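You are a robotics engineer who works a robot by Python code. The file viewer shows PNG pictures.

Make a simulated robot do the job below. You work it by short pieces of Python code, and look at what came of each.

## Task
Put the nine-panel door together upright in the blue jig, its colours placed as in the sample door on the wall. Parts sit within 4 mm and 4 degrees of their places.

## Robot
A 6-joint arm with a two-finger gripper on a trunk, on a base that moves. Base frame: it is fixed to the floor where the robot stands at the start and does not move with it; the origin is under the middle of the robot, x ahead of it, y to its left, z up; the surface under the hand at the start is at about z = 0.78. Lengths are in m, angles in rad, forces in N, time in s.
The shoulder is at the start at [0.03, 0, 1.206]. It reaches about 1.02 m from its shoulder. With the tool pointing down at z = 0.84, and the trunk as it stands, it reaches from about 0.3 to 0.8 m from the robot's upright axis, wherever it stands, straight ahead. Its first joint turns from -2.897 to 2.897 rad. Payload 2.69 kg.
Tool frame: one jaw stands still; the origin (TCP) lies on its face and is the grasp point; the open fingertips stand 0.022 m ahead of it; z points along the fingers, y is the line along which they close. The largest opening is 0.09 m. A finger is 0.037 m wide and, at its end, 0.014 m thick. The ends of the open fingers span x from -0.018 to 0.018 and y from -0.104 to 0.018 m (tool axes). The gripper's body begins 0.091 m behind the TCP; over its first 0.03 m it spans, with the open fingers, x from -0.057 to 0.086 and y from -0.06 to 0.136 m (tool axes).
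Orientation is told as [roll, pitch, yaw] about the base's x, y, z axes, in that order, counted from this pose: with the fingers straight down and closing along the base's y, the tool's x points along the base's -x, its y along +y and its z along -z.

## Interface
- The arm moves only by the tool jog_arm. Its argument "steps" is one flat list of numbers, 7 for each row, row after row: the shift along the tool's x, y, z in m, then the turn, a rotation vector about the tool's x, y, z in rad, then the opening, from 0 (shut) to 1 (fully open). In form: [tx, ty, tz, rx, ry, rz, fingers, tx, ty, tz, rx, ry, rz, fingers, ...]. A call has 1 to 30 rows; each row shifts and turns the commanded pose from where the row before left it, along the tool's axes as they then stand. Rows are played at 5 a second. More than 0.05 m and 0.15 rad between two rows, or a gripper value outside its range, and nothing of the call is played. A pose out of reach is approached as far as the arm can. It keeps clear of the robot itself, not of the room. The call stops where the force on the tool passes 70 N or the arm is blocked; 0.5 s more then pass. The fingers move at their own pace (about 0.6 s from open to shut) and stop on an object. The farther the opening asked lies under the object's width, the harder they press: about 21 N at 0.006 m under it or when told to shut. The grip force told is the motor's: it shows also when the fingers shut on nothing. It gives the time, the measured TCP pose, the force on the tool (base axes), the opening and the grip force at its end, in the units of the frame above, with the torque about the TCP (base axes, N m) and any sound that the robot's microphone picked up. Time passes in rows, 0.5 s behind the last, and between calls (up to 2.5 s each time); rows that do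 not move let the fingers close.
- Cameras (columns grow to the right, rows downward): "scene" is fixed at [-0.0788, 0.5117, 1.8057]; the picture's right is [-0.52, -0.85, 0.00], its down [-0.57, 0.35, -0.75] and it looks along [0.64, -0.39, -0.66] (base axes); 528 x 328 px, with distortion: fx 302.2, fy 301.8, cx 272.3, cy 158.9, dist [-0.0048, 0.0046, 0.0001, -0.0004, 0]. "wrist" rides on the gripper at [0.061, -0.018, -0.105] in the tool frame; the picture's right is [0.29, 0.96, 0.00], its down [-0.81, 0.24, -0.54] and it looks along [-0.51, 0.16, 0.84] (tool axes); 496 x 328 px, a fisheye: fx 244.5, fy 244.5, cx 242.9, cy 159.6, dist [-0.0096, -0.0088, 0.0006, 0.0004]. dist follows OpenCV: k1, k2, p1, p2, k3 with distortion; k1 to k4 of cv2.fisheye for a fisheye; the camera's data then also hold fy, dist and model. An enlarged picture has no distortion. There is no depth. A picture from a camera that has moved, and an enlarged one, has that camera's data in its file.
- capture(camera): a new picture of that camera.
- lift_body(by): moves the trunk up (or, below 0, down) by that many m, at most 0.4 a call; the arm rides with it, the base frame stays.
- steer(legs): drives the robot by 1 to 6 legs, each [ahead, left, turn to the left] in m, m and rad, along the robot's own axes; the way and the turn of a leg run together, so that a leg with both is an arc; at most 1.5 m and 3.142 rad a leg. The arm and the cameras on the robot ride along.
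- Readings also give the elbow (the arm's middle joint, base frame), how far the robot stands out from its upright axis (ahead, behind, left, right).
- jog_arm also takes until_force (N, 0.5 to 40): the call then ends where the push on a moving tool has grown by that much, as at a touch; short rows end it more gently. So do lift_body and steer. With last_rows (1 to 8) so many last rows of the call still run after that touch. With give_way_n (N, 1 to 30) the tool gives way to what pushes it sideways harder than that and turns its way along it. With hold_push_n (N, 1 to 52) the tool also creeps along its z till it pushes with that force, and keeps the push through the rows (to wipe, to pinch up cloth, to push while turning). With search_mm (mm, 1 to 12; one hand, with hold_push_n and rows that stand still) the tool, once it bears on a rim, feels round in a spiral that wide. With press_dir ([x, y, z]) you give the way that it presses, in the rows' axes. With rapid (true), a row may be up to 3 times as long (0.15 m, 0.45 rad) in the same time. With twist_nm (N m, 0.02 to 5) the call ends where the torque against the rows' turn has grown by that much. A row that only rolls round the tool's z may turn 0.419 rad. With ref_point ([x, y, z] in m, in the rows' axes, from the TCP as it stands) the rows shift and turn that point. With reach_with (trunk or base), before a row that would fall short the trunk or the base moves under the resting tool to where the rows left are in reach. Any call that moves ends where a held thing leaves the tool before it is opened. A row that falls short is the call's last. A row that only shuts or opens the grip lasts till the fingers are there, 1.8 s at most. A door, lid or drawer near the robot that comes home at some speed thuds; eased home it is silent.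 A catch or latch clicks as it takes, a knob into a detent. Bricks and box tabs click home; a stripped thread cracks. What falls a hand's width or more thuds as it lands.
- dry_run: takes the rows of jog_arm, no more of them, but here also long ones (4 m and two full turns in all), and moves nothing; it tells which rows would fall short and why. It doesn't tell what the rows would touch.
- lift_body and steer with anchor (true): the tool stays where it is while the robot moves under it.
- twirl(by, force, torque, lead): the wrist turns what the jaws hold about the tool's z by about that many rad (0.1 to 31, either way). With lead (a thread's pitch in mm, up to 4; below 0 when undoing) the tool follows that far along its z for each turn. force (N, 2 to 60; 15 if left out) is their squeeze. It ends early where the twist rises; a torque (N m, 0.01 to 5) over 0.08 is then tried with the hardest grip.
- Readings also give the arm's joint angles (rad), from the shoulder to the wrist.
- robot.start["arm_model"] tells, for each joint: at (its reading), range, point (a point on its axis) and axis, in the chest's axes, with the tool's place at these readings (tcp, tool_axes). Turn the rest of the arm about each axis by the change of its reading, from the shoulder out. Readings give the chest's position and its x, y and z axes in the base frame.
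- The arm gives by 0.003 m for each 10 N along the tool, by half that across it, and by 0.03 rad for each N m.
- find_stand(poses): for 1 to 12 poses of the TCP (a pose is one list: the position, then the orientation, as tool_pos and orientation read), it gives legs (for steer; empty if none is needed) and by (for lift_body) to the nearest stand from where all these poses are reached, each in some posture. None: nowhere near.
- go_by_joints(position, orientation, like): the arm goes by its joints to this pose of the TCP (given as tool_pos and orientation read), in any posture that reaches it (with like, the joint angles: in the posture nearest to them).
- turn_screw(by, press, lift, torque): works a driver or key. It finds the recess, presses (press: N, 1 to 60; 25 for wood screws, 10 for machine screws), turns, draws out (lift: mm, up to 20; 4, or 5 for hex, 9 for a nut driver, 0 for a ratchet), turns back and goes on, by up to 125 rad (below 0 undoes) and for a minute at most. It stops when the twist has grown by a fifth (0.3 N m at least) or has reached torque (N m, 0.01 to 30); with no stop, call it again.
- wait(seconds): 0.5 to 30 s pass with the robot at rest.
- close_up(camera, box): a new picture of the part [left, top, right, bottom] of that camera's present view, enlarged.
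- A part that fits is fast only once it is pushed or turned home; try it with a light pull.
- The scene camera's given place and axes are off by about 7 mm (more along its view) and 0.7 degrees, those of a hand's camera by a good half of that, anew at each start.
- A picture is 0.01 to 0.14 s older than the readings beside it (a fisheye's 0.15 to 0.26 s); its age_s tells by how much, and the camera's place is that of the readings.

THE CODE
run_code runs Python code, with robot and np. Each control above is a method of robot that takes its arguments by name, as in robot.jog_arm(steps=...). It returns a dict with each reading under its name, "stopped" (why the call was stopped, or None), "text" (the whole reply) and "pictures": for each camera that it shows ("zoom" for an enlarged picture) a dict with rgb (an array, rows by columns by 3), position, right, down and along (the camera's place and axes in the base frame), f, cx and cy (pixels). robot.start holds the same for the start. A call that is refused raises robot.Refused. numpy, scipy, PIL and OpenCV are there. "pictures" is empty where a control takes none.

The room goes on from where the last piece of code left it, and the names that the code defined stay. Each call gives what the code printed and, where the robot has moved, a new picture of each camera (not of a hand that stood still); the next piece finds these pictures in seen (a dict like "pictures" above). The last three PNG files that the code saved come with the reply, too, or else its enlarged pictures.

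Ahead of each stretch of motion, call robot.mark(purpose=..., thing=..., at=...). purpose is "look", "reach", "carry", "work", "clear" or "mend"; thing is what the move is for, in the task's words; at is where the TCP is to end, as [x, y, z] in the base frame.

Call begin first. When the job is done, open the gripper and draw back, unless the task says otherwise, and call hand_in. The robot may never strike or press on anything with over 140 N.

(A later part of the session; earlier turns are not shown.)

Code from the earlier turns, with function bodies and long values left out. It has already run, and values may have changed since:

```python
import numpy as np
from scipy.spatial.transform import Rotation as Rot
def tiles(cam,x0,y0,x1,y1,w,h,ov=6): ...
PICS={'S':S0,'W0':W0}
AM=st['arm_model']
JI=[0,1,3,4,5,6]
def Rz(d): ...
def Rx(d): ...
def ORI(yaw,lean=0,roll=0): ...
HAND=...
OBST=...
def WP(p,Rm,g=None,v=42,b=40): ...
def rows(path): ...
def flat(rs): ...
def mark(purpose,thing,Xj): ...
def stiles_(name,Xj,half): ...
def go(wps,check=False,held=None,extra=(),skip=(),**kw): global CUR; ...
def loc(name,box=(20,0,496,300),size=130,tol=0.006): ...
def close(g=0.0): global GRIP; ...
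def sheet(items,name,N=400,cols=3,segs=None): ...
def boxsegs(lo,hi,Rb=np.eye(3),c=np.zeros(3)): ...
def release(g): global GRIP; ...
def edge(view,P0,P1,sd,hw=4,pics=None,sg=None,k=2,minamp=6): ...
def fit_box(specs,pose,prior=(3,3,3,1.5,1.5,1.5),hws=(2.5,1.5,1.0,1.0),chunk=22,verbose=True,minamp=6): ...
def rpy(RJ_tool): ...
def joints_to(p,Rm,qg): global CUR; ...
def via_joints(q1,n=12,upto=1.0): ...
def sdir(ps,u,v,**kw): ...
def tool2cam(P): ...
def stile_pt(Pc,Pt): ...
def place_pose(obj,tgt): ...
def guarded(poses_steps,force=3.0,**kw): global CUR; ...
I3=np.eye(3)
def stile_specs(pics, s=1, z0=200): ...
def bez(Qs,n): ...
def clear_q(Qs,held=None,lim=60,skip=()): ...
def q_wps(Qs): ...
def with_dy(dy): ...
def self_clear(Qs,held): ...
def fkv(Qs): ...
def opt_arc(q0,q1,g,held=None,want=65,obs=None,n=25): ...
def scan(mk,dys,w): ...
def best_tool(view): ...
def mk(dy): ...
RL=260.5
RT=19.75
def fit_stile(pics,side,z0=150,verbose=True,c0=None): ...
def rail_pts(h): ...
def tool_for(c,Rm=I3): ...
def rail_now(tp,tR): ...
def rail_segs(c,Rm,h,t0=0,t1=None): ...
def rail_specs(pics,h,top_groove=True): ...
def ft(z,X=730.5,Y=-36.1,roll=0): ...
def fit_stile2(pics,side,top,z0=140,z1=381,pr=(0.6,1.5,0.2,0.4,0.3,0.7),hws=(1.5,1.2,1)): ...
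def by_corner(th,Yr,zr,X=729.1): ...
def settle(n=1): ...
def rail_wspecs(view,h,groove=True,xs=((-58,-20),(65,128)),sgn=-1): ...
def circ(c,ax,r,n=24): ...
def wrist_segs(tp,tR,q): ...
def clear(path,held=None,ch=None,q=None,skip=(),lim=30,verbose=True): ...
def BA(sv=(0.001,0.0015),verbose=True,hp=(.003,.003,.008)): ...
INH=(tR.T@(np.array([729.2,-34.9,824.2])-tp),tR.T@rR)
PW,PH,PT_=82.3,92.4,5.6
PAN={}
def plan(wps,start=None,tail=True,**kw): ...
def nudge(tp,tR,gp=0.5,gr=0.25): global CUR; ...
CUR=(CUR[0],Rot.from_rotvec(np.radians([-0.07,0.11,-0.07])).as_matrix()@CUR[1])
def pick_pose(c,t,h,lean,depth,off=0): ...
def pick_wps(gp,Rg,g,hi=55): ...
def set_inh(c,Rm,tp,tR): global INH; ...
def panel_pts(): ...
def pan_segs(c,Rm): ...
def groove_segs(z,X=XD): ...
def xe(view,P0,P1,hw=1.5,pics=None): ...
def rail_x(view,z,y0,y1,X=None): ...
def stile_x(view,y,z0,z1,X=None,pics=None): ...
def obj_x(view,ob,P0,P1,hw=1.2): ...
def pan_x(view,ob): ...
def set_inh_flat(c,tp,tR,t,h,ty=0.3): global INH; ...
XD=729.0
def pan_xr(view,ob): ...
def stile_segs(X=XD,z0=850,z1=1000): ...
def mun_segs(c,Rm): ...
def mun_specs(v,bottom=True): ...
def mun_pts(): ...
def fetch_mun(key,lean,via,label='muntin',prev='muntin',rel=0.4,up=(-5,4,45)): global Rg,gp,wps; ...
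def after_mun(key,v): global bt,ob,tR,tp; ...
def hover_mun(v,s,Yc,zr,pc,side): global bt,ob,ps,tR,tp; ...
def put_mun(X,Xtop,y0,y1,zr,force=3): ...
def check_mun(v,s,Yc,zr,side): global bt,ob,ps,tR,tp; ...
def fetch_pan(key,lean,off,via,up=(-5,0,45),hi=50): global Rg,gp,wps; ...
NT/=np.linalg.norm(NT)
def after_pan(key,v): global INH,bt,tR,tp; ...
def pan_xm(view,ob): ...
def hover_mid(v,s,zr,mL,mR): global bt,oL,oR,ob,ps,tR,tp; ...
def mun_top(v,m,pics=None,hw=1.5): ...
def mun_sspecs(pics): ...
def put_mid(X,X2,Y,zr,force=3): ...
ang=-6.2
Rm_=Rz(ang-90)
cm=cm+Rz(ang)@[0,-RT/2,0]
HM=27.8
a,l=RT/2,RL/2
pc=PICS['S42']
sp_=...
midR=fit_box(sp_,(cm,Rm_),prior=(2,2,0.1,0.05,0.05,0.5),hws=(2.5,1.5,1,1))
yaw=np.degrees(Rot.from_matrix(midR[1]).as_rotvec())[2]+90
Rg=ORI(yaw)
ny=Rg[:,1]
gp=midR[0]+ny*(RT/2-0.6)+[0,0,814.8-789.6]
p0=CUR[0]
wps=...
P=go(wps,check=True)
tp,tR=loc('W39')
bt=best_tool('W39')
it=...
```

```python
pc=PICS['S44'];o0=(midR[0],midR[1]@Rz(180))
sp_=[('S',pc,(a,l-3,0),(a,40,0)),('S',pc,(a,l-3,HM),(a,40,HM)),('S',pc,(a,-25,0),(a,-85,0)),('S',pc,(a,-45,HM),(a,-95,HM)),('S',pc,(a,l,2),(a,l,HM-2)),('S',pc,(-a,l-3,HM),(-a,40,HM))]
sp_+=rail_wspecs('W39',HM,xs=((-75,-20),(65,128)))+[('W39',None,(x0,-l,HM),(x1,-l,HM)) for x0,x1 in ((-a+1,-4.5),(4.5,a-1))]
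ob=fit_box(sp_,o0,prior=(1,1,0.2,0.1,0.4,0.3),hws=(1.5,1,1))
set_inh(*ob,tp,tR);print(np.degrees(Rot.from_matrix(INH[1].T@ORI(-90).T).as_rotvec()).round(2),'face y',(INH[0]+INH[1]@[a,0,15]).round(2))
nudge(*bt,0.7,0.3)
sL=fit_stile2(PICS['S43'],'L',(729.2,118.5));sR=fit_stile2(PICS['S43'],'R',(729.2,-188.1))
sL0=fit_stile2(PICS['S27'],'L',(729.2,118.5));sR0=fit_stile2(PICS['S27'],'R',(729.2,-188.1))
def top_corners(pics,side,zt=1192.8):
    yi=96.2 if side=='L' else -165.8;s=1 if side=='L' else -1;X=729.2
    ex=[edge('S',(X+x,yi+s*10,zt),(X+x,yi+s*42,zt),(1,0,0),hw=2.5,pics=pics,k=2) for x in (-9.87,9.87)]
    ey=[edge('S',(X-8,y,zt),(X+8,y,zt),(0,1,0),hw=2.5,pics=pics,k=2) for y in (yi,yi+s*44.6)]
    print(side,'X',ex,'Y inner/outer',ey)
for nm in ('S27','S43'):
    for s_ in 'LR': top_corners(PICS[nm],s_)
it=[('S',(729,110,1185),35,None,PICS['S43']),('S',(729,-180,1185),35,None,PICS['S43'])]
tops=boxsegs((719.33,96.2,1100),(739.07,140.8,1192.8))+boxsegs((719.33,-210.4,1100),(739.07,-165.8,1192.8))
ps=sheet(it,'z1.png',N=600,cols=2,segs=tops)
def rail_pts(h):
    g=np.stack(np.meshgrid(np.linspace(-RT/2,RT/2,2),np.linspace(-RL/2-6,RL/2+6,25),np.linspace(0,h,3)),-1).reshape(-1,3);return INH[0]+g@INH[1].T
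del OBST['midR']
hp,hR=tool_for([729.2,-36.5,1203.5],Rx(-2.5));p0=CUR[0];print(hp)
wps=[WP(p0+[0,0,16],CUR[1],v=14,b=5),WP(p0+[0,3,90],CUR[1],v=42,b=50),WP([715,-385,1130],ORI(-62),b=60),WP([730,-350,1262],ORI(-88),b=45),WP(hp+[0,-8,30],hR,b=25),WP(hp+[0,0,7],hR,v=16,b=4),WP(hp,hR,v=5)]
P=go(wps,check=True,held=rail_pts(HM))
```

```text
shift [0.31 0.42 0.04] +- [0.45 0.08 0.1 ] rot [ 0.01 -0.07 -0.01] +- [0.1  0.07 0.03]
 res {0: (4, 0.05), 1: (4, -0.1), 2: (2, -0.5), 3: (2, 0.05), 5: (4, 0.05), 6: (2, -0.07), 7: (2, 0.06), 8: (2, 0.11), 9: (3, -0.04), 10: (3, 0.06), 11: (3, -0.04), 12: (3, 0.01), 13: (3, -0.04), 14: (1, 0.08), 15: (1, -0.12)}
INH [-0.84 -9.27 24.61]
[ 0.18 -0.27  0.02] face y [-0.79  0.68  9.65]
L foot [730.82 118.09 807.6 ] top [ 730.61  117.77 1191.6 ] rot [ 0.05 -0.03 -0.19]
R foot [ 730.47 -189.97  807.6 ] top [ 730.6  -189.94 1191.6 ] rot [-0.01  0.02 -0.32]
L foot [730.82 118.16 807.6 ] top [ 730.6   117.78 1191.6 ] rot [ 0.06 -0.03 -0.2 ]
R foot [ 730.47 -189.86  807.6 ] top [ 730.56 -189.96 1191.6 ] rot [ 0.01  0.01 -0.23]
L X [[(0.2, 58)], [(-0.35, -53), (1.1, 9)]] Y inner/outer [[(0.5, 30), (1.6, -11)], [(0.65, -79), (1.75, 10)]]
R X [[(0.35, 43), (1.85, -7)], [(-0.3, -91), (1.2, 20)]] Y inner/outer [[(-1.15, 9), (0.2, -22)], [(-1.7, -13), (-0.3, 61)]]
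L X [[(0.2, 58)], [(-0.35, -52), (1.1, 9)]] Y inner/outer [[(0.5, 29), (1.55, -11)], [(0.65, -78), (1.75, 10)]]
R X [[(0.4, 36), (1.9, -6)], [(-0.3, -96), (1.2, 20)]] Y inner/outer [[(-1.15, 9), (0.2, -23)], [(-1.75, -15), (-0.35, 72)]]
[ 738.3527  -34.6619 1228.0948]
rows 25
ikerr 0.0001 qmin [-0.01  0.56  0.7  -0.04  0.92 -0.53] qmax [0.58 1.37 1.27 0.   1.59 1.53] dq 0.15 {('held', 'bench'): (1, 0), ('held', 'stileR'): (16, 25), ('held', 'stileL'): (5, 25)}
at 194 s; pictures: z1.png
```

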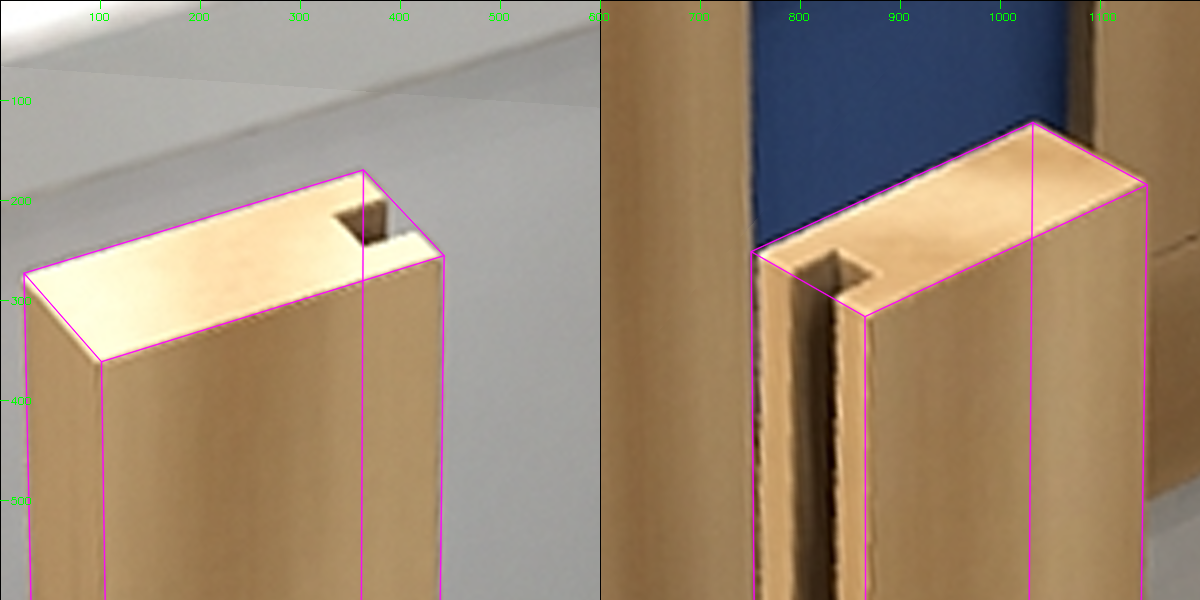

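```python
mark('carry','mid rail',hp+[0,2,-272])
r=go(wps)
def rail_look(v,s,h,zc,t0=7.2,t1=None,box=(20,0,496,300),fit=True,wr=True):
    global tp,tR,bt,ob,ps
    a,l=RT/2,RL/2;t1=h-7.2 if t1 is None else t1
    if wr: tp,tR=loc(v,box);bt=best_tool(v);o=rail_now(*bt)
    else: o=rail_now(*CUR)
    PICS[s]=stiles_(s,(729,96,zc),45)+stiles_(s,(729,-166,zc),45);pc=PICS[s]
    print('from the hand',o[0].round(2),np.degrees(Rot.from_matrix(o[1]).as_rotvec()).round(2))
    ob=o
    if fit:
        sp_=[('S',pc,(-a,l-2,0),(-a,l-45,0)),('S',pc,(-a,-l+2,0),(-a,-l+45,0)),('S',pc,(a,l-14,h),(a,l-50,h)),('S',pc,(a,-l+2,h),(a,-l+45,h)),('S',pc,(-a,l,2),(-a,l,h-2)),('S',pc,(-a,-l,2),(-a,-l,h-2))]
        ob=fit_box(sp_,o,prior=(0.6,0.8,1.0,0.3,0.15,0.2),hws=(1.8,1.2,1))
        print('scene',ob[0].round(2),np.degrees(Rot.from_matrix(ob[1]).as_rotvec()).round(2),'L',(ob[0]+ob[1]@[0,l,0]).round(2),'R',(ob[0]+ob[1]@[0,-l,0]).round(2))
    it=[('S',(729,96,zc),30,None,pc),('S',(729,-166,zc),30,None,pc)]+([(v,(729,-166,zc),25)] if wr else [])
    ps=sheet(it,'z1.png',N=500);ps=sheet(it,'z2.png',N=500,segs=rail_segs(*ob,h,t0,t1)+tops)
tops=boxsegs((719.33,96.7,1100),(739.07,141.3,1192.8))+boxsegs((719.33,-210.5,1100),(739.07,-165.85,1192.8))
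rail_look('W40','S45',HM,1203)
```

```text
t=199.9 p=[ 737.6  -34.9 1226.3] F=[-0.1  0.  -1.1] T=[ 0.    0.   -0.02] open=19.4 grip=21.0 q=[-0.01  0.56  1.29 -0.04  1.29  1.52] err=[-0.8 -0.2 -1.8] rot=[ 0.2  -0.14  0.22]
  > joints allow a turn about the tool's z of: [1.396, -4.538]
W40 cand 18 matched 18 mean off [ 0.06 -1.12]
W40 cand 18 matched 18 mean off [0.07 0.01]
hand [ 4.46  0.61 -8.16 -4.43 -0.02  5.39] z 789.47 rms 0.34
vision [ 737.2  -34.7 1227.7] minus CUR [-1.2  0.  -0.4] [0.27 0.01 0.15] e [ 0.1  0.6  0.5  0.5  0.  -1.2]
cam [ 737.2  -34.7 1227.7] read [ 737.1  -34.6 1227.1]
from the hand [ 728.03  -36.38 1202.83] [-2.27 -0.07  0.18]
shift [-0.14 -0.28 -0.04] +- [0.48 0.37 0.38] rot [ 0.06 -0.01 -0.15] +- [0.1  0.15 0.1 ]
 res {0: (2, 0.49), 1: (1, -0.21), 2: (2, -0.11), 3: (2, 0.06), 4: (1, 0.03), 5: (1, -0.07)}
scene [ 727.89  -36.66 1202.79] [-2.21 -0.08  0.04] L [ 727.81   93.49 1197.77] R [ 727.97 -166.81 1207.81]
at 200 s; pictures: scene, wrist, z1.png, z2.png
```

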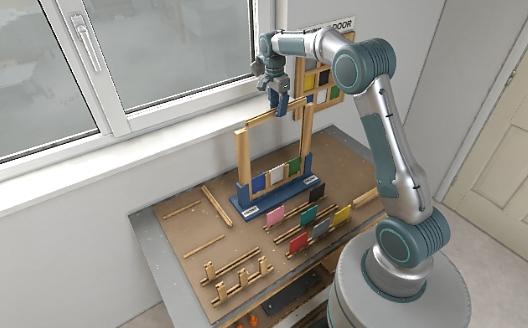

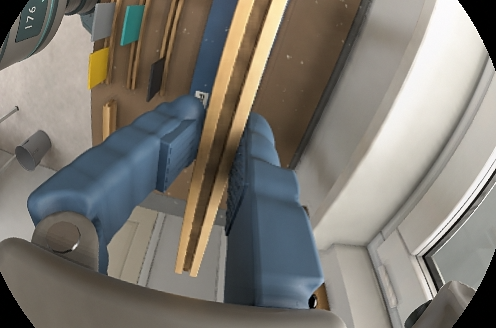

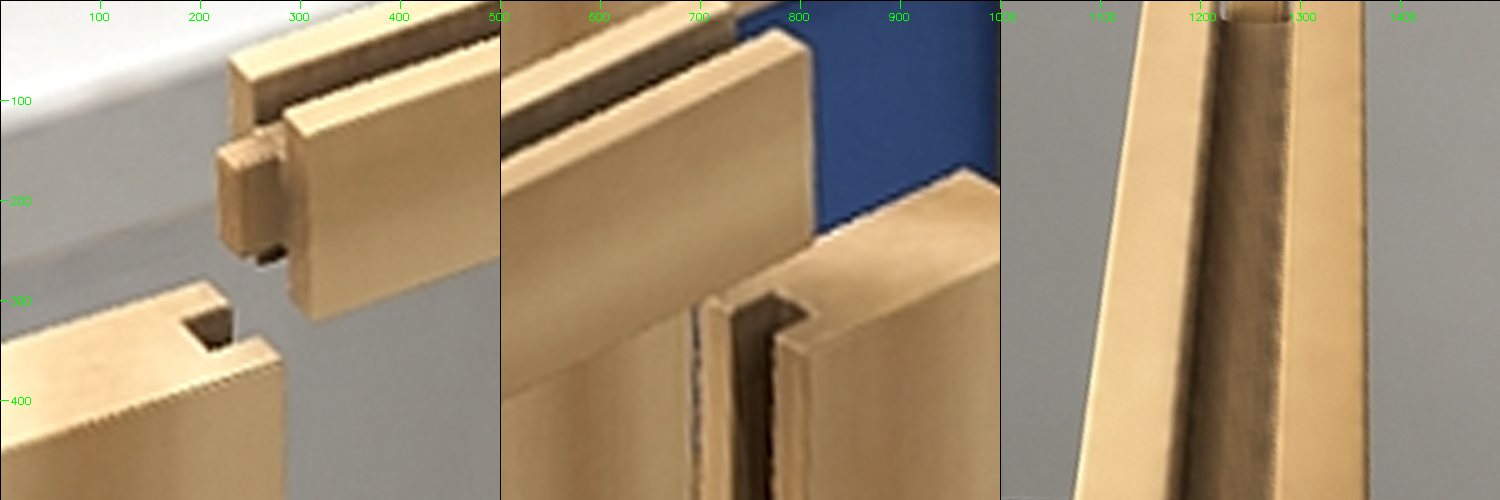

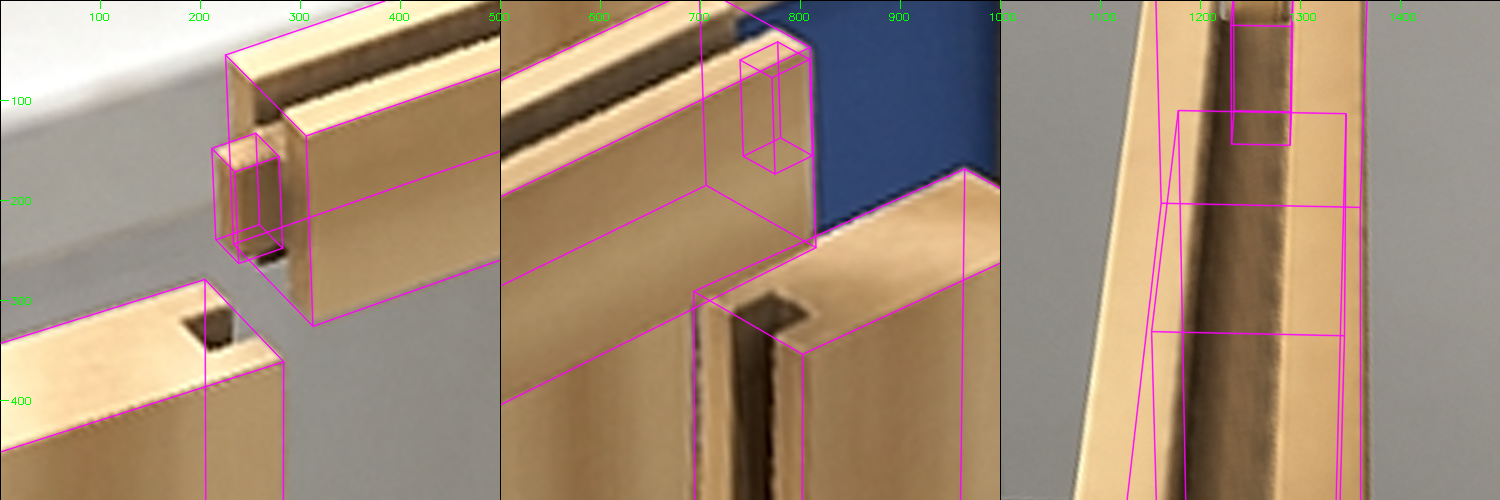

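```python
def enter_rail(X,zt=1192.8,YL=96.7,force=2.5,dz=12):
    l=RL/2;Yc=YL-l
    T=[place_pose(ob,(np.array(c),Rx(t_))) for c,t_ in (([X,Yc-2.8,zt+5.5],-2.4),([X,Yc-2.2,zt+0.5],-2.4),([X,Yc-0.5,zt-3],-2.4),([X,Yc-0.6,zt-8],-1.2),([X,Yc-0.9,zt-dz],0))]
    return guarded([(*T[0],2.5),(*T[1],2.5),(*T[2],2),(*T[3],1.7),(*T[4],1.5)],force=force)
r=enter_rail(729.1)
rail_look('W41','S46',HM,1195)
```

```text
t=202.9 p=[ 738.5  -34.2 1205.7] F=[ 0.9 -0.7 -0.8] T=[-0.01 -0.02  0.  ] open=19.4 grip=21.3 q=[ 0.    0.57  1.32 -0.    1.24  1.5 ] err=[-1.1 -0.7 -0.5] rot=[-0.18  0.02  0.13]
  > joints allow a turn about the tool's z of: [1.396, -4.363]
W41 cand 18 matched 18 mean off [0.2 1. ]
W41 cand 18 matched 18 mean off [-0.01 -0.01]
hand [ 4.45  0.65 -8.14 -4.37 -0.01  5.35] z 789.47 rms 0.34
vision [ 738.5  -34.2 1206.5] minus CUR [-1.1 -0.8  0.3] [-0.06  0.08  0.13] e [-0.2 -0.7  0.6 -0.4 -0.2  0.7]
cam [ 738.5  -34.2 1206.5] read [ 738.1  -33.9 1206.5]
from the hand [ 729.08  -35.   1181.87] [-0.41  0.12  0.1 ]
shift [-0.12 -0.06 -0.87] +- [0.48 0.37 0.39] rot [ 0.19 -0.01 -0.03] +- [0.1  0.15 0.1 ]
 res {0: (2, 0.41), 1: (1, -0.32), 2: (2, -0.14), 3: (2, 0.08), 4: (1, -0.02), 5: (1, 0.01)}
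scene [ 728.96  -35.06 1181.01] [-0.23  0.12  0.07] L [ 728.8    95.19 1180.49] R [ 729.11 -165.31 1181.52]
at 203 s; pictures: scene, wrist, z1.png, z2.png
```

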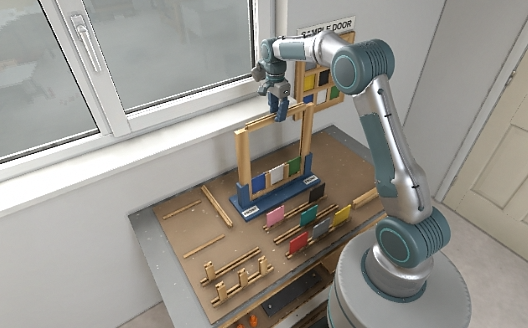

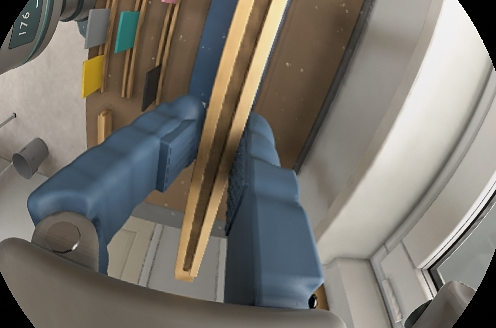

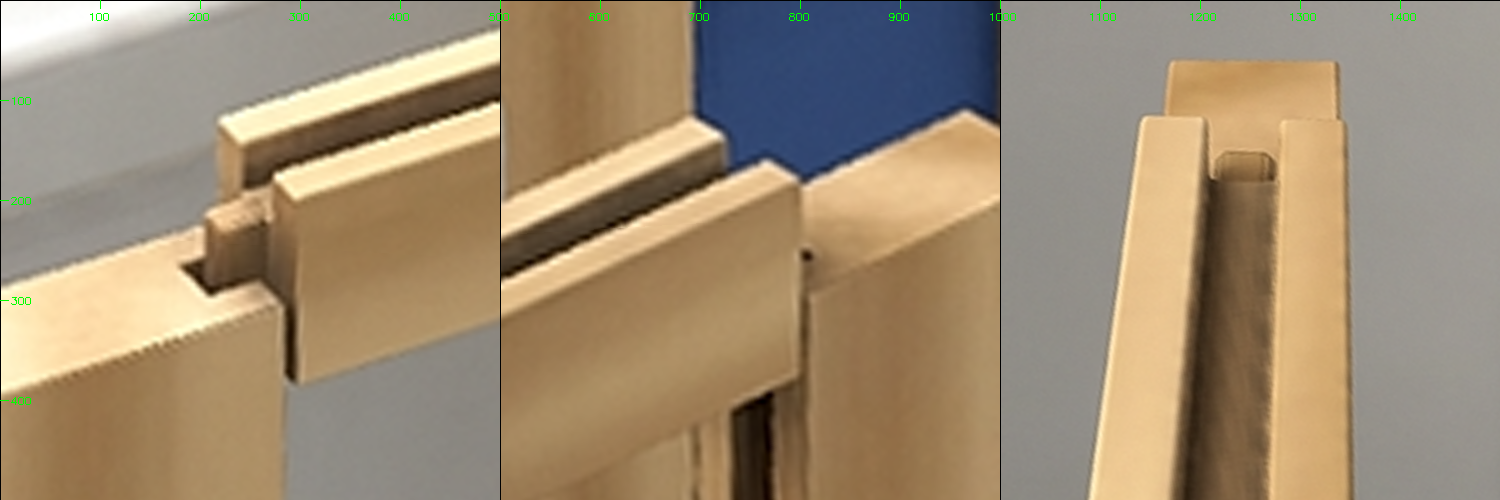

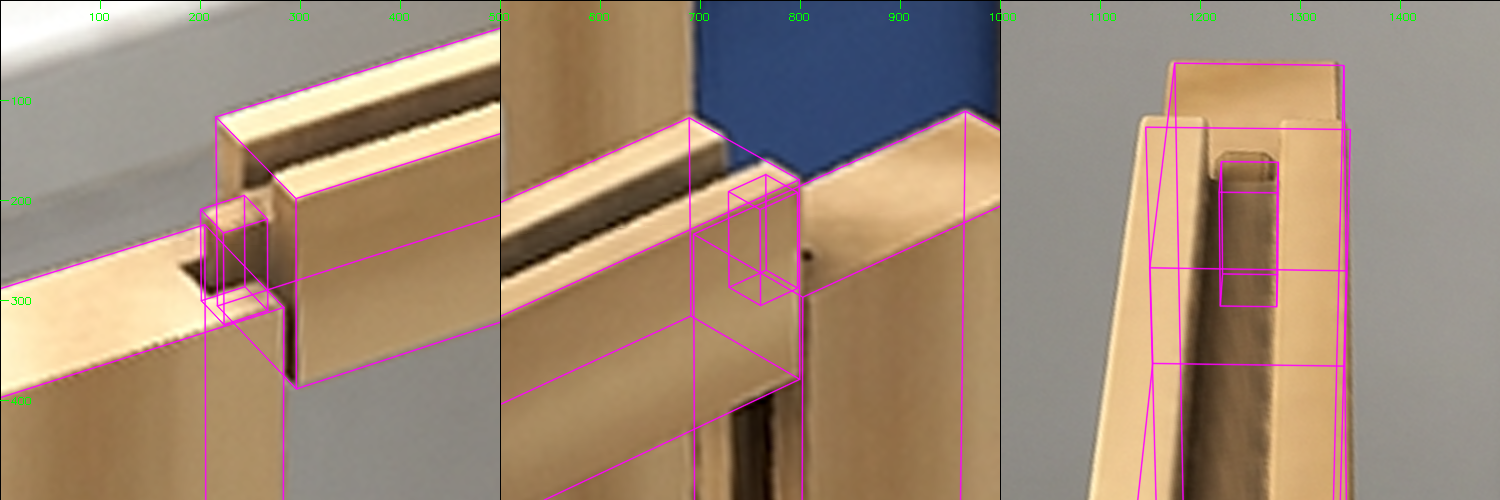

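```python
ob=(np.array([729.0,-35.03,1181.3]),ob[1])
T=[place_pose(ob,(np.array(c),I3)) for c in ([729.0,-34.9,1160],[728.7,-35.3,955],[728.7,-35.3,941.8])]
wps=[WP(*T[0],v=8,b=5),WP(*T[1],v=14,b=5),WP(*T[2],v=6)]
print(len(plan(wps,start=CUR)))
r=go(wps)
def rail_low(v,s,h,zr):
    """zr: top of the rail below"""
    global tp,tR,bt,ob,ps
    a,l=RT/2,RL/2
    tp,tR=loc(v);bt=best_tool(v);o=rail_now(tp,tR)
    ob=fit_box(rail_wspecs(v,h,xs=((-75,-20),(65,125))),o,prior=(0.7,0.3,0.5,0.5,0.2,0.3),hws=(1.5,1,1))
    print('rail',ob[0].round(2),np.degrees(Rot.from_matrix(ob[1]).as_rotvec()).round(2),'L',(ob[0]+ob[1]@[0,l,0]).round(2),'R',(ob[0]+ob[1]@[0,-l,0]).round(2))
    PICS[s]=stiles_(s,(729,-35,zr+85),150);pc=PICS[s]
    it=[('S',(729,55,zr+85),60,None,pc),('S',(729,-120,zr+85),60,None,pc),(v,(729,-150,zr+110),35)]
    ps=sheet(it,'z1.png',N=500);ps=sheet(it,'z2.png',N=500,segs=rail_segs(*ob,h,7.2,h-7.2))
rail_low('W42','S47',HM,851.8)
```

```text
22
t=207.5 p=[737.3 -35.2 965.9] F=[-0.7  0.  -0.7] T=[-0.02  0.01  0.  ] open=19.4 grip=20.8 q=[0.   0.85 1.52 0.   0.77 1.5 ] err=[-1.9 -1.4 -0.8] rot=[0.05 0.02 0.15]
  > joints allow a turn about the tool's z of: [1.396, -4.363]
W42 cand 13 matched 13 mean off [0.73 3.06]
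W42 cand 13 matched 13 mean off [ 0.12 -0.01]
hand [ 4.44  0.73 -8.12 -4.31 -0.02  5.3 ] z 789.47 rms 0.35
vision [737.9 -34.9 966.5] minus CUR [-1.3 -1.  -0.2] [0.12 0.06 0.2 ] e [-0.4 -2.1  0.9 -0.4  0.8 -0.1]
cam [737.9 -34.9 966.5] read [736.9 -34.9 966.7]
shift [0.01 0.   0.09] +- [0.11 0.3  0.41] rot [-0.02  0.   -0.03] +- [0.35 0.2  0.04]
 res {0: (2, -0.05), 1: (2, 0.05), 2: (2, 0.07), 3: (2, -0.05), 4: (3, -0.05), 5: (3, 0.01), 6: (3, 0.06), 7: (3, -0.04)}
rail [728.76 -35.61 941.92] [0.04 0.02 0.07] L [728.61  94.64 942.  ] R [ 728.91 -165.86  941.83]
at 208 s; pictures: scene, wrist, z1.png, z2.png
```

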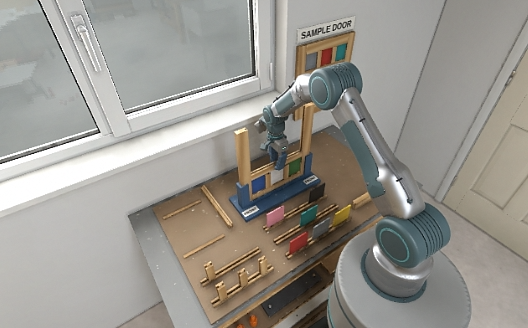

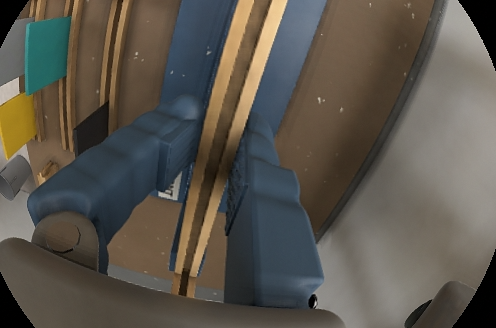

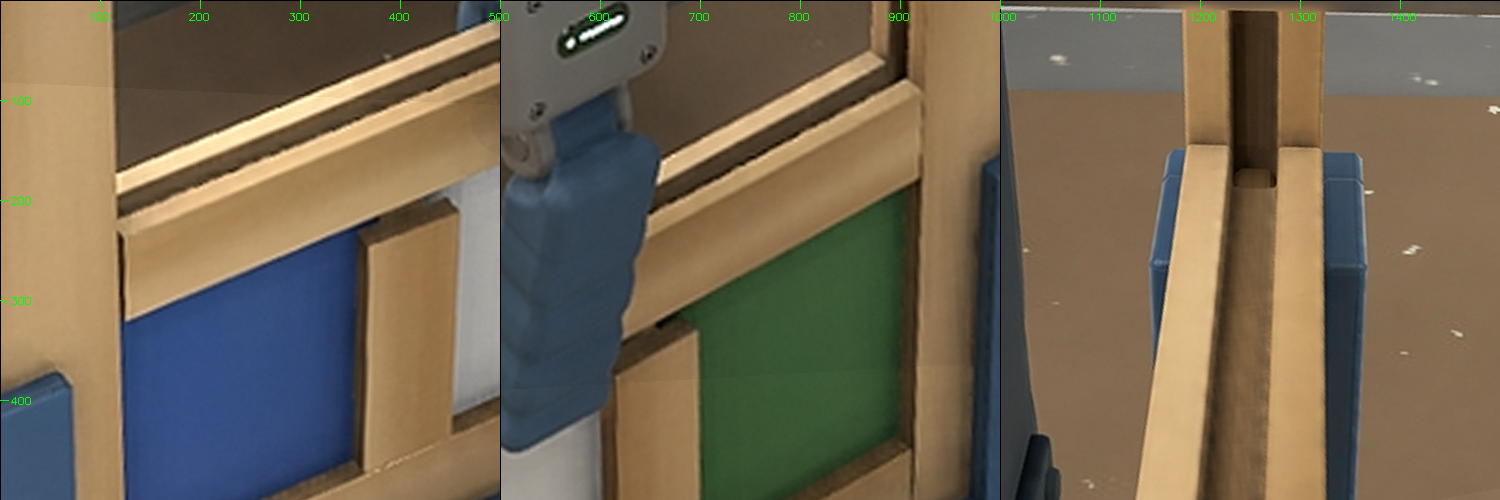

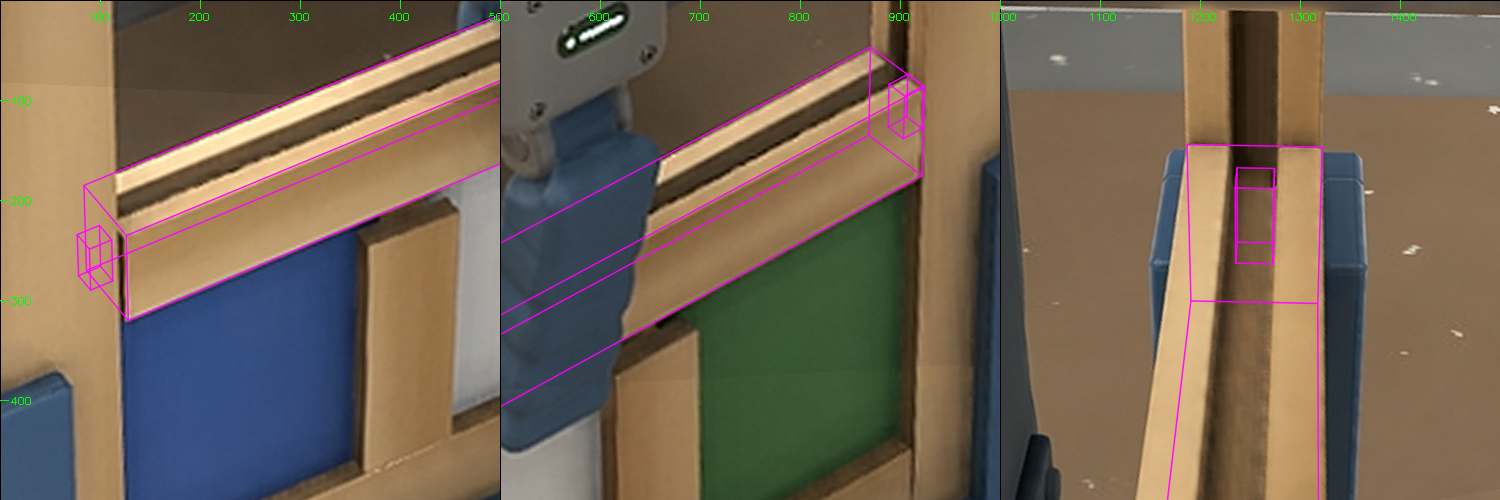

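```python
p=CUR[0].copy();Rm=CUR[1]
r=guarded([(p+[-0.3,0.2,-3],Rm,1.5),(p+[-0.3,0.2,-12],Rm,1.0)],force=5)
rail_low('W43','S48',HM,851.8)
```

```text
t=210.6 p=[738.5 -35.  955.7] F=[-0.1 -0.1  0.9] T=[-0.07  0.03 -0.01] open=19.4 grip=21.2 q=[0.   0.86 1.52 0.   0.75 1.5 ] err=[-0.5 -1.3 -0.8] rot=[-0.    0.02  0.15]
  STOPPED: stopped in row 12: the force on the tool changed by as much as was asked; the commanded pose now lies on the row's line, as far along as the tool got
  > joints allow a turn about the tool's z of: [1.396, -4.363]
  > stopped in row 12: the force on the tool changed by as much as was asked; the commanded pose now lies on the row's line, as far along as the tool got
W43 cand 13 matched 13 mean off [0.07 0.86]
W43 cand 13 matched 13 mean off [0.08 0.21]
hand [ 4.44  0.72 -8.1  -4.32 -0.03  5.29] z 789.47 rms 0.36
vision [737.7 -34.3 957.2] minus CUR [-1.2 -0.7  0.7] [0.04 0.06 0.18] e [ 0.3 -0.3 -0.6 -1.1  0.2 -0.3]
cam [737.7 -34.3 957.2] read [738.  -34.6 956.6]
shift [0.05 0.   0.09] +- [0.11 0.3  0.41] rot [-0.02  0.   -0.03] +- [0.35 0.2  0.04]
 res {0: (2, -0.06), 1: (2, 0.04), 2: (2, 0.09), 3: (2, -0.06), 4: (3, -0.05), 5: (3, -0.0), 6: (3, 0.05), 7: (3, -0.05)}
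rail [728.64 -35.11 932.63] [-0.05  0.02  0.04] L [728.54  95.14 932.52] R [ 728.74 -165.36  932.75]
at 211 s; pictures: scene, wrist, z1.png, z2.png
```

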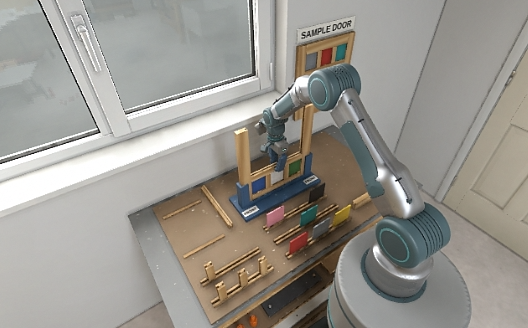

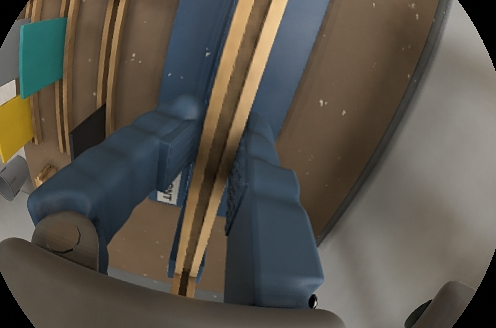

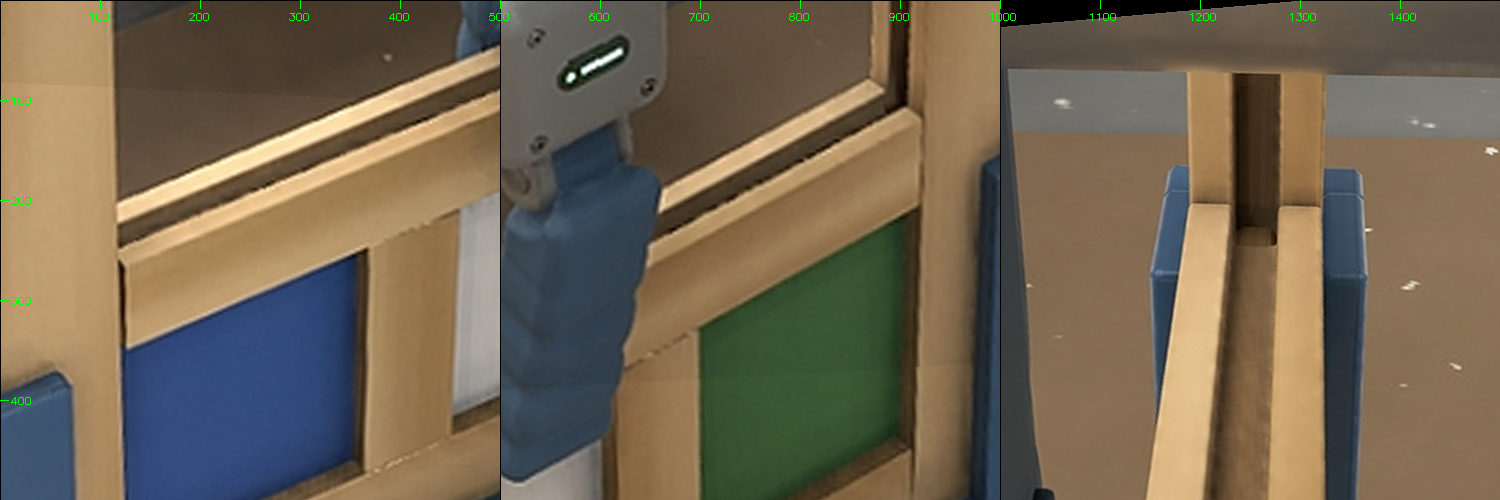

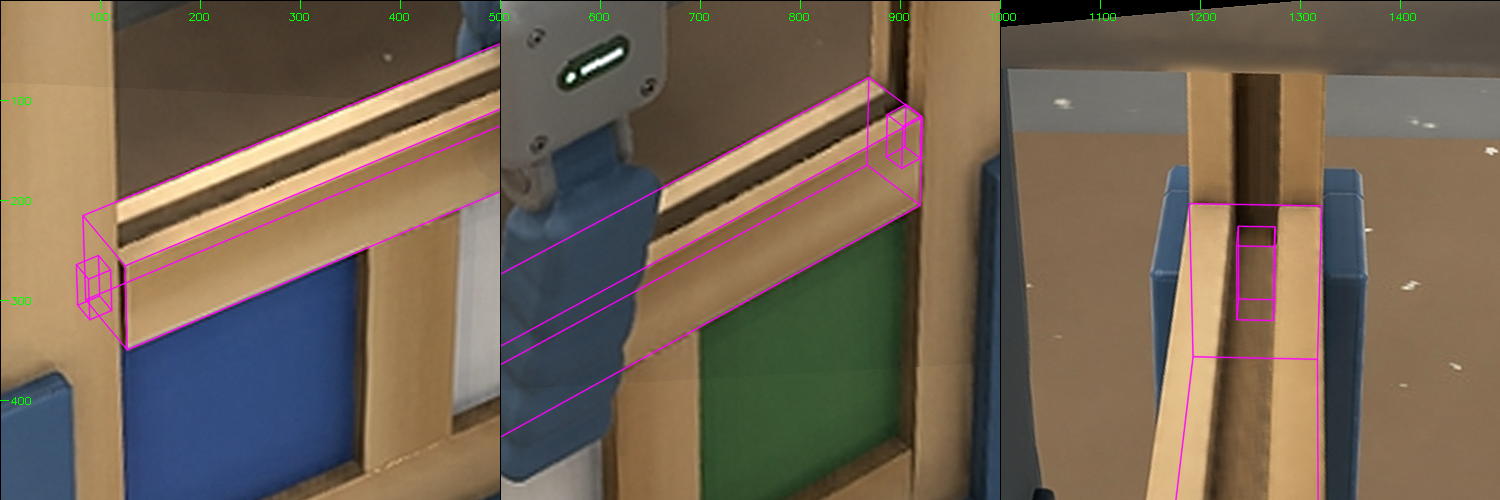

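```python
OBST['door']=((718,-167,807),(740,96,960.5));ZR=960.2;XD=728.7
def pick_pose2(c,t,h,yaw,lean,depth,off=0):
    s=1 if yaw>0 else -1
    return np.array([c[0]-s*(t/2-0.05),c[1]+off,c[2]+h-depth]),ORI(yaw,lean)
def pick_wps2(gp,Rg,g,hi=55):
    n=Rg[:,1]
    return [WP(gp+5*n+[0,0,hi],Rg,g=g,b=25,v=38),WP(gp+3.5*n+[0,0,9],Rg,v=24,b=5),WP(gp,Rg,v=7)]
gp,Rg=pick_pose2(PAN['yellow'],PT_,PH,-90,-30,10,-12);p0=CUR[0]
wps=[WP(p0+[2.5,0,4],CUR[1],v=12,b=2),WP(p0+[3,0,50],CUR[1],v=30,b=20),WP([650,-45,1012],ORI(-90,-8),g=0.24,b=50),WP([520,-120,985],ORI(-90,-24),b=60)]+pick_wps2(gp,Rg,0.24,hi=50)
P=go(wps,check=True)
Q=clear(P,verbose=False)
for x,q in zip(P,Q): print(x[0].round(0),round(x[2],2),q.round(2))
print(robot.dry_run(steps=flat(rows(P)))['text'])
print('at place');clear([(np.array([XD+2.75,61-12,ZR-7.2+82.4]),ORI(-90,-30))]);
print([ (AM['range'][i]) for i in JI])
```

```text
rows 15
ikerr 0.0001 qmin [0.   0.59 1.49 0.   0.63 0.18] qmax [0.67 0.87 2.16 0.69 0.83 1.5 ] dq 0.18 {('fing', 'door'): (1, 0), ('pod', 'stileR'): (0, 6), ('fing', 'p_yellow'): (-1, 15)}
[739. -34. 956.] 0.0 [0.   0.87 1.5  0.   0.76 1.5 ]
[742. -34. 968.] 0.0 [0.   0.86 1.49 0.   0.78 1.5 ]
[740. -34. 996.] 0.0 [0.01 0.81 1.49 0.01 0.83 1.5 ]
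[ 707.  -38. 1009.] 0.09 [0.04 0.73 1.62 0.08 0.79 1.42]
[ 667.  -45. 1010.] 0.18 [0.08 0.66 1.76 0.17 0.74 1.3 ]
[ 629.  -59. 1007.] 0.23 [0.15 0.62 1.87 0.28 0.71 1.14]
[ 593.  -78. 1000.] 0.24 [0.24 0.6  1.96 0.39 0.7  0.96]
[558. -98. 993.] 0.24 [0.33 0.59 2.03 0.48 0.72 0.78]
[ 525. -116.  981.] 0.24 [0.42 0.6  2.08 0.55 0.73 0.63]
[ 494. -131.  964.] 0.24 [0.51 0.63 2.12 0.58 0.73 0.5 ]
[ 465. -144.  943.] 0.24 [0.58 0.68 2.15 0.61 0.72 0.38]
[ 441. -155.  921.] 0.24 [0.65 0.73 2.16 0.63 0.7  0.29]
[ 436. -157.  896.] 0.24 [0.66 0.8  2.15 0.66 0.67 0.23]
[ 434. -157.  878.] 0.24 [0.66 0.84 2.14 0.68 0.64 0.2 ]
[ 432. -157.  872.] 0.24 [0.67 0.85 2.14 0.69 0.63 0.18]
[ 432. -157.  872.] 0.24 [0.67 0.86 2.14 0.69 0.63 0.18]
every row is in reach
at place
ikerr 0.0000 qmin [0.06 0.79 1.51 0.63 1.01 1.06] qmax [0.06 0.79 1.51 0.63 1.01 1.06] dq 0 {('cam', 'stileL'): (18, 0)}
[[-2.86234, 2.86234], [-1.46608, 2.05949], [0.03491, 2.56563], [-2.86234, 2.86234], [-2.00713, 2.00713], [-3.00197, 3.00197]]
at 211 s; pictures: scene, wrist
```

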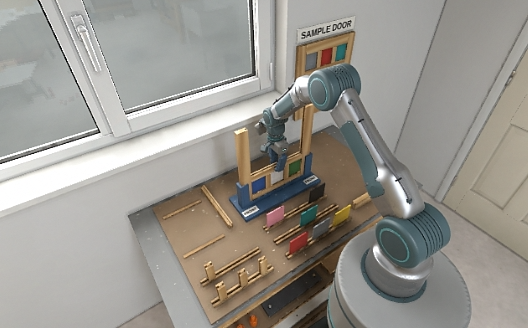

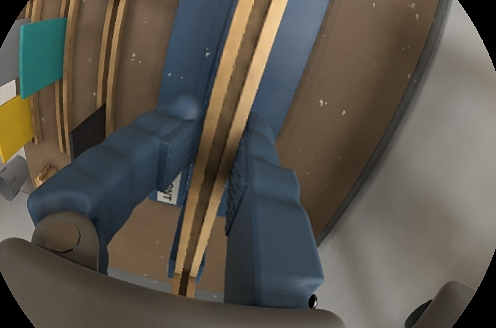

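```python
wps=[WP(p0+[2.5,0,4],CUR[1],v=12,b=2),WP(p0+[3,0,50],CUR[1],v=30,b=20),WP([560,-45,1005],ORI(-90,-8),g=0.24,b=60)]+pick_wps2(gp,Rg,0.24,hi=60)
P=go(wps,check=True)
Q=clear(P,verbose=False)
for x,q in zip(P,Q): print(x[0].round(0),round(x[2],2),q.round(2))
```

```text
rows 16
ikerr 0.0001 qmin [0.   0.52 1.49 0.   0.57 0.18] qmax [0.67 0.87 2.2  0.69 0.83 1.5 ] dq 0.21 {('fing', 'door'): (1, 0), ('fing', 'p_yellow'): (-1, 16)}
[739. -34. 956.] 0.0 [0.   0.87 1.5  0.   0.76 1.5 ]
[742. -34. 967.] 0.0 [0.   0.86 1.49 0.   0.78 1.5 ]
[741. -34. 994.] 0.0 [0.   0.82 1.49 0.01 0.83 1.5 ]
[ 709.  -36. 1006.] 0.04 [0.02 0.74 1.61 0.04 0.79 1.46]
[ 670.  -38. 1006.] 0.1 [0.04 0.67 1.76 0.09 0.72 1.4 ]
[ 630.  -41. 1006.] 0.15 [0.07 0.6  1.89 0.14 0.66 1.32]
[ 590.  -45. 1004.] 0.2 [0.11 0.55 2.02 0.22 0.61 1.22]
[555. -58. 996.] 0.23 [0.18 0.52 2.11 0.32 0.57 1.05]
[525. -77. 984.] 0.24 [0.27 0.53 2.17 0.45 0.57 0.84]
[501. -99. 970.] 0.24 [0.38 0.56 2.19 0.54 0.59 0.65]
[ 476. -121.  955.] 0.24 [0.49 0.61 2.2  0.6  0.64 0.48]
[ 452. -143.  941.] 0.24 [0.59 0.67 2.19 0.61 0.69 0.36]
[ 437. -156.  918.] 0.24 [0.65 0.74 2.17 0.63 0.7  0.28]
[ 436. -157.  895.] 0.24 [0.66 0.8  2.15 0.66 0.66 0.23]
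[ 434. -157.  878.] 0.24 [0.66 0.84 2.14 0.68 0.64 0.2 ]
[ 432. -157.  872.] 0.24 [0.67 0.85 2.14 0.69 0.63 0.18]
[ 432. -157.  872.] 0.24 [0.67 0.86 2.14 0.69 0.63 0.18]
at 211 s; pictures: none, as the robot has not moved
```

```python
mark('clear','mid rail',wps[1]['p'])
release(0.33)
mark('reach','yellow panel',gp)
r=go(wps);r=close()
def after_pan(key,v):
    global tp,tR,bt,INH,ob,SG
    del OBST['p_'+key]
    tp,tR=loc(v);bt=best_tool(v);p_,R_=bt
    n=R_@NT;SG=1 if n[0]>0 else -1
    Rp=Rot.from_rotvec(np.cross([1,0,0],n*SG)).as_matrix()
    top=R_.T@(PAN[key]+[0,0,PH-12]-p_);print('face y was',round(top[1]+PT_/2,2));top[1]=0.9-PT_/2
    Ri=R_.T@Rp;INH=(top-Ri@[0,0,PH-12],Ri);print('INH',INH[0].round(2));nudge(*bt,0.7,0.3);ob=rail_now(tp,tR)
def pan_top(view,ob):
    a=PT_/2;b=PW/2;c,Rm=ob
    print('top -Y',[edge(view,c+Rm@[x,-b+2,PH-.5],c+Rm@[x,-b+16,PH-.5],(1,0,0),hw=1.3) for x in (-a,a)],'top +Y',[edge(view,c+Rm@[x,b-16,PH-.5],c+Rm@[x,b-2,PH-.5],(1,0,0),hw=1.3) for x in (-a,a)])
    print(' ends',edge(view,c+Rm@[-1.5,-b,PH-.3],c+Rm@[1.5,-b,PH-.3],(0,1,0),hw=2.5,k=2),edge(view,c+Rm@[-1.5,b,PH-.3],c+Rm@[1.5,b,PH-.3],(0,1,0),hw=2.5,k=2))
after_pan('yellow','W44');pan_top('W44',ob)
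PICS['S49']=tiles('scene',215,90,345,225,66,46)
it=[('W44',PAN['yellow']+[0,20,80],50,(0,1,0)),('S',(XD,-35,930),170,None,PICS['S49'])]
ps=sheet(it,'z1.png',N=700,cols=2,segs=pan_segs(*ob))
hp,hR=tool_for([XD,50.5,ZR+3.7]);p0=CUR[0];print(hp)
wps=[WP(p0+[0,0,18],CUR[1],v=14,b=5),WP(p0+[0,5,125],CUR[1],v=42,b=30),WP([520,22,hp[2]+30],hR,b=45),WP([660,28,hp[2]+34],hR,b=40),WP(hp+[-2,-6,32],hR,b=22),WP(hp+[0,0,8],hR,v=20,b=4),WP(hp,hR,v=6)]
P=go(wps,check=True,held=panel_pts())
```

```text
t=211.1 p=[738.7 -34.6 955.2] F=[ 0.9 -0.4  0.3] T=[-0.   -0.01  0.02] open=30.1 grip=0.0 q=[0.   0.86 1.52 0.   0.75 1.5 ] err=[-0.3 -1.  -1.3] rot=[-0.    0.13  0.15]
  > mean force: [-0.12, 0.0, 0.7]
  > joints allow a turn about the tool's z of: [1.396, -4.363]
t=215.3 p=[ 432.8 -157.9  871.5] F=[-0.1  0.3  0.2] T=[ 0.05  0.03 -0.01] open=22.1 grip=0.1 q=[0.67 0.85 2.15 0.69 0.63 0.18] err=[ 0.9 -1.3 -0.4] rot=[0.31 0.   0.  ]
  > joints allow a turn about the tool's z of: [2.793, -3.142]
t=215.9 p=[ 432.5 -157.4  871.3] F=[-0.2 -0.2  1. ] T=[-0.01  0.04 -0.01] open=6.0 grip=20.5 q=[0.67 0.85 2.15 0.69 0.63 0.18] err=[ 0.7 -0.8 -0.6] rot=[0.31 0.1  0.06]
  > mean force: [0.03, 0.0, 0.4]
  > joints allow a turn about the tool's z of: [2.793, -3.142]
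W44 cand 18 matched 18 mean off [-0.22 -0.5 ]
W44 cand 19 matched 19 mean off [-0.03  0.01]
hand [ 4.38  0.69 -8.07 -4.34  0.14  5.13] z 789.44 rms 0.37
vision [ 430.8 -156.9  872. ] minus CUR [-1.  -0.3  0. ] [0.32 0.07 0.01] e [-0.7 -0.1  0.8 -0.3 -1.5 -0.6]
cam [ 430.8 -156.9  872. ] read [ 432.1 -157.5  872.2]
face y was 0.45
INH [-30.82  -2.4   77.6 ]
top -Y [[(-0.1, -27), (0.4, 10)], [(-0.2, 34), (0.15, -27)]] top +Y [[(-0.1, -14), (0.45, 44)], [(-0.3, -19), (0.2, -84)]]
 ends [(-1.25, 15), (-0.95, -51)] [(-0.35, -76), (-0.05, 11)]
[ 730.5842   37.9303 1046.4575]
rows 18
ikerr 0.0000 qmin [0.08 0.38 1.5  0.56 0.63 0.19] qmax [0.66 0.86 2.24 0.69 1.06 1.07] dq 0.15 {('held', 'bench'): (1, 0), ('held', 'p_grey'): (25, 3), ('held', 'stileL'): (4, 16), ('held', 'door'): (3, 18), ('cam', 'stileL'): (30, 18)}
at 216 s; pictures: scene, wrist, z1.png
```

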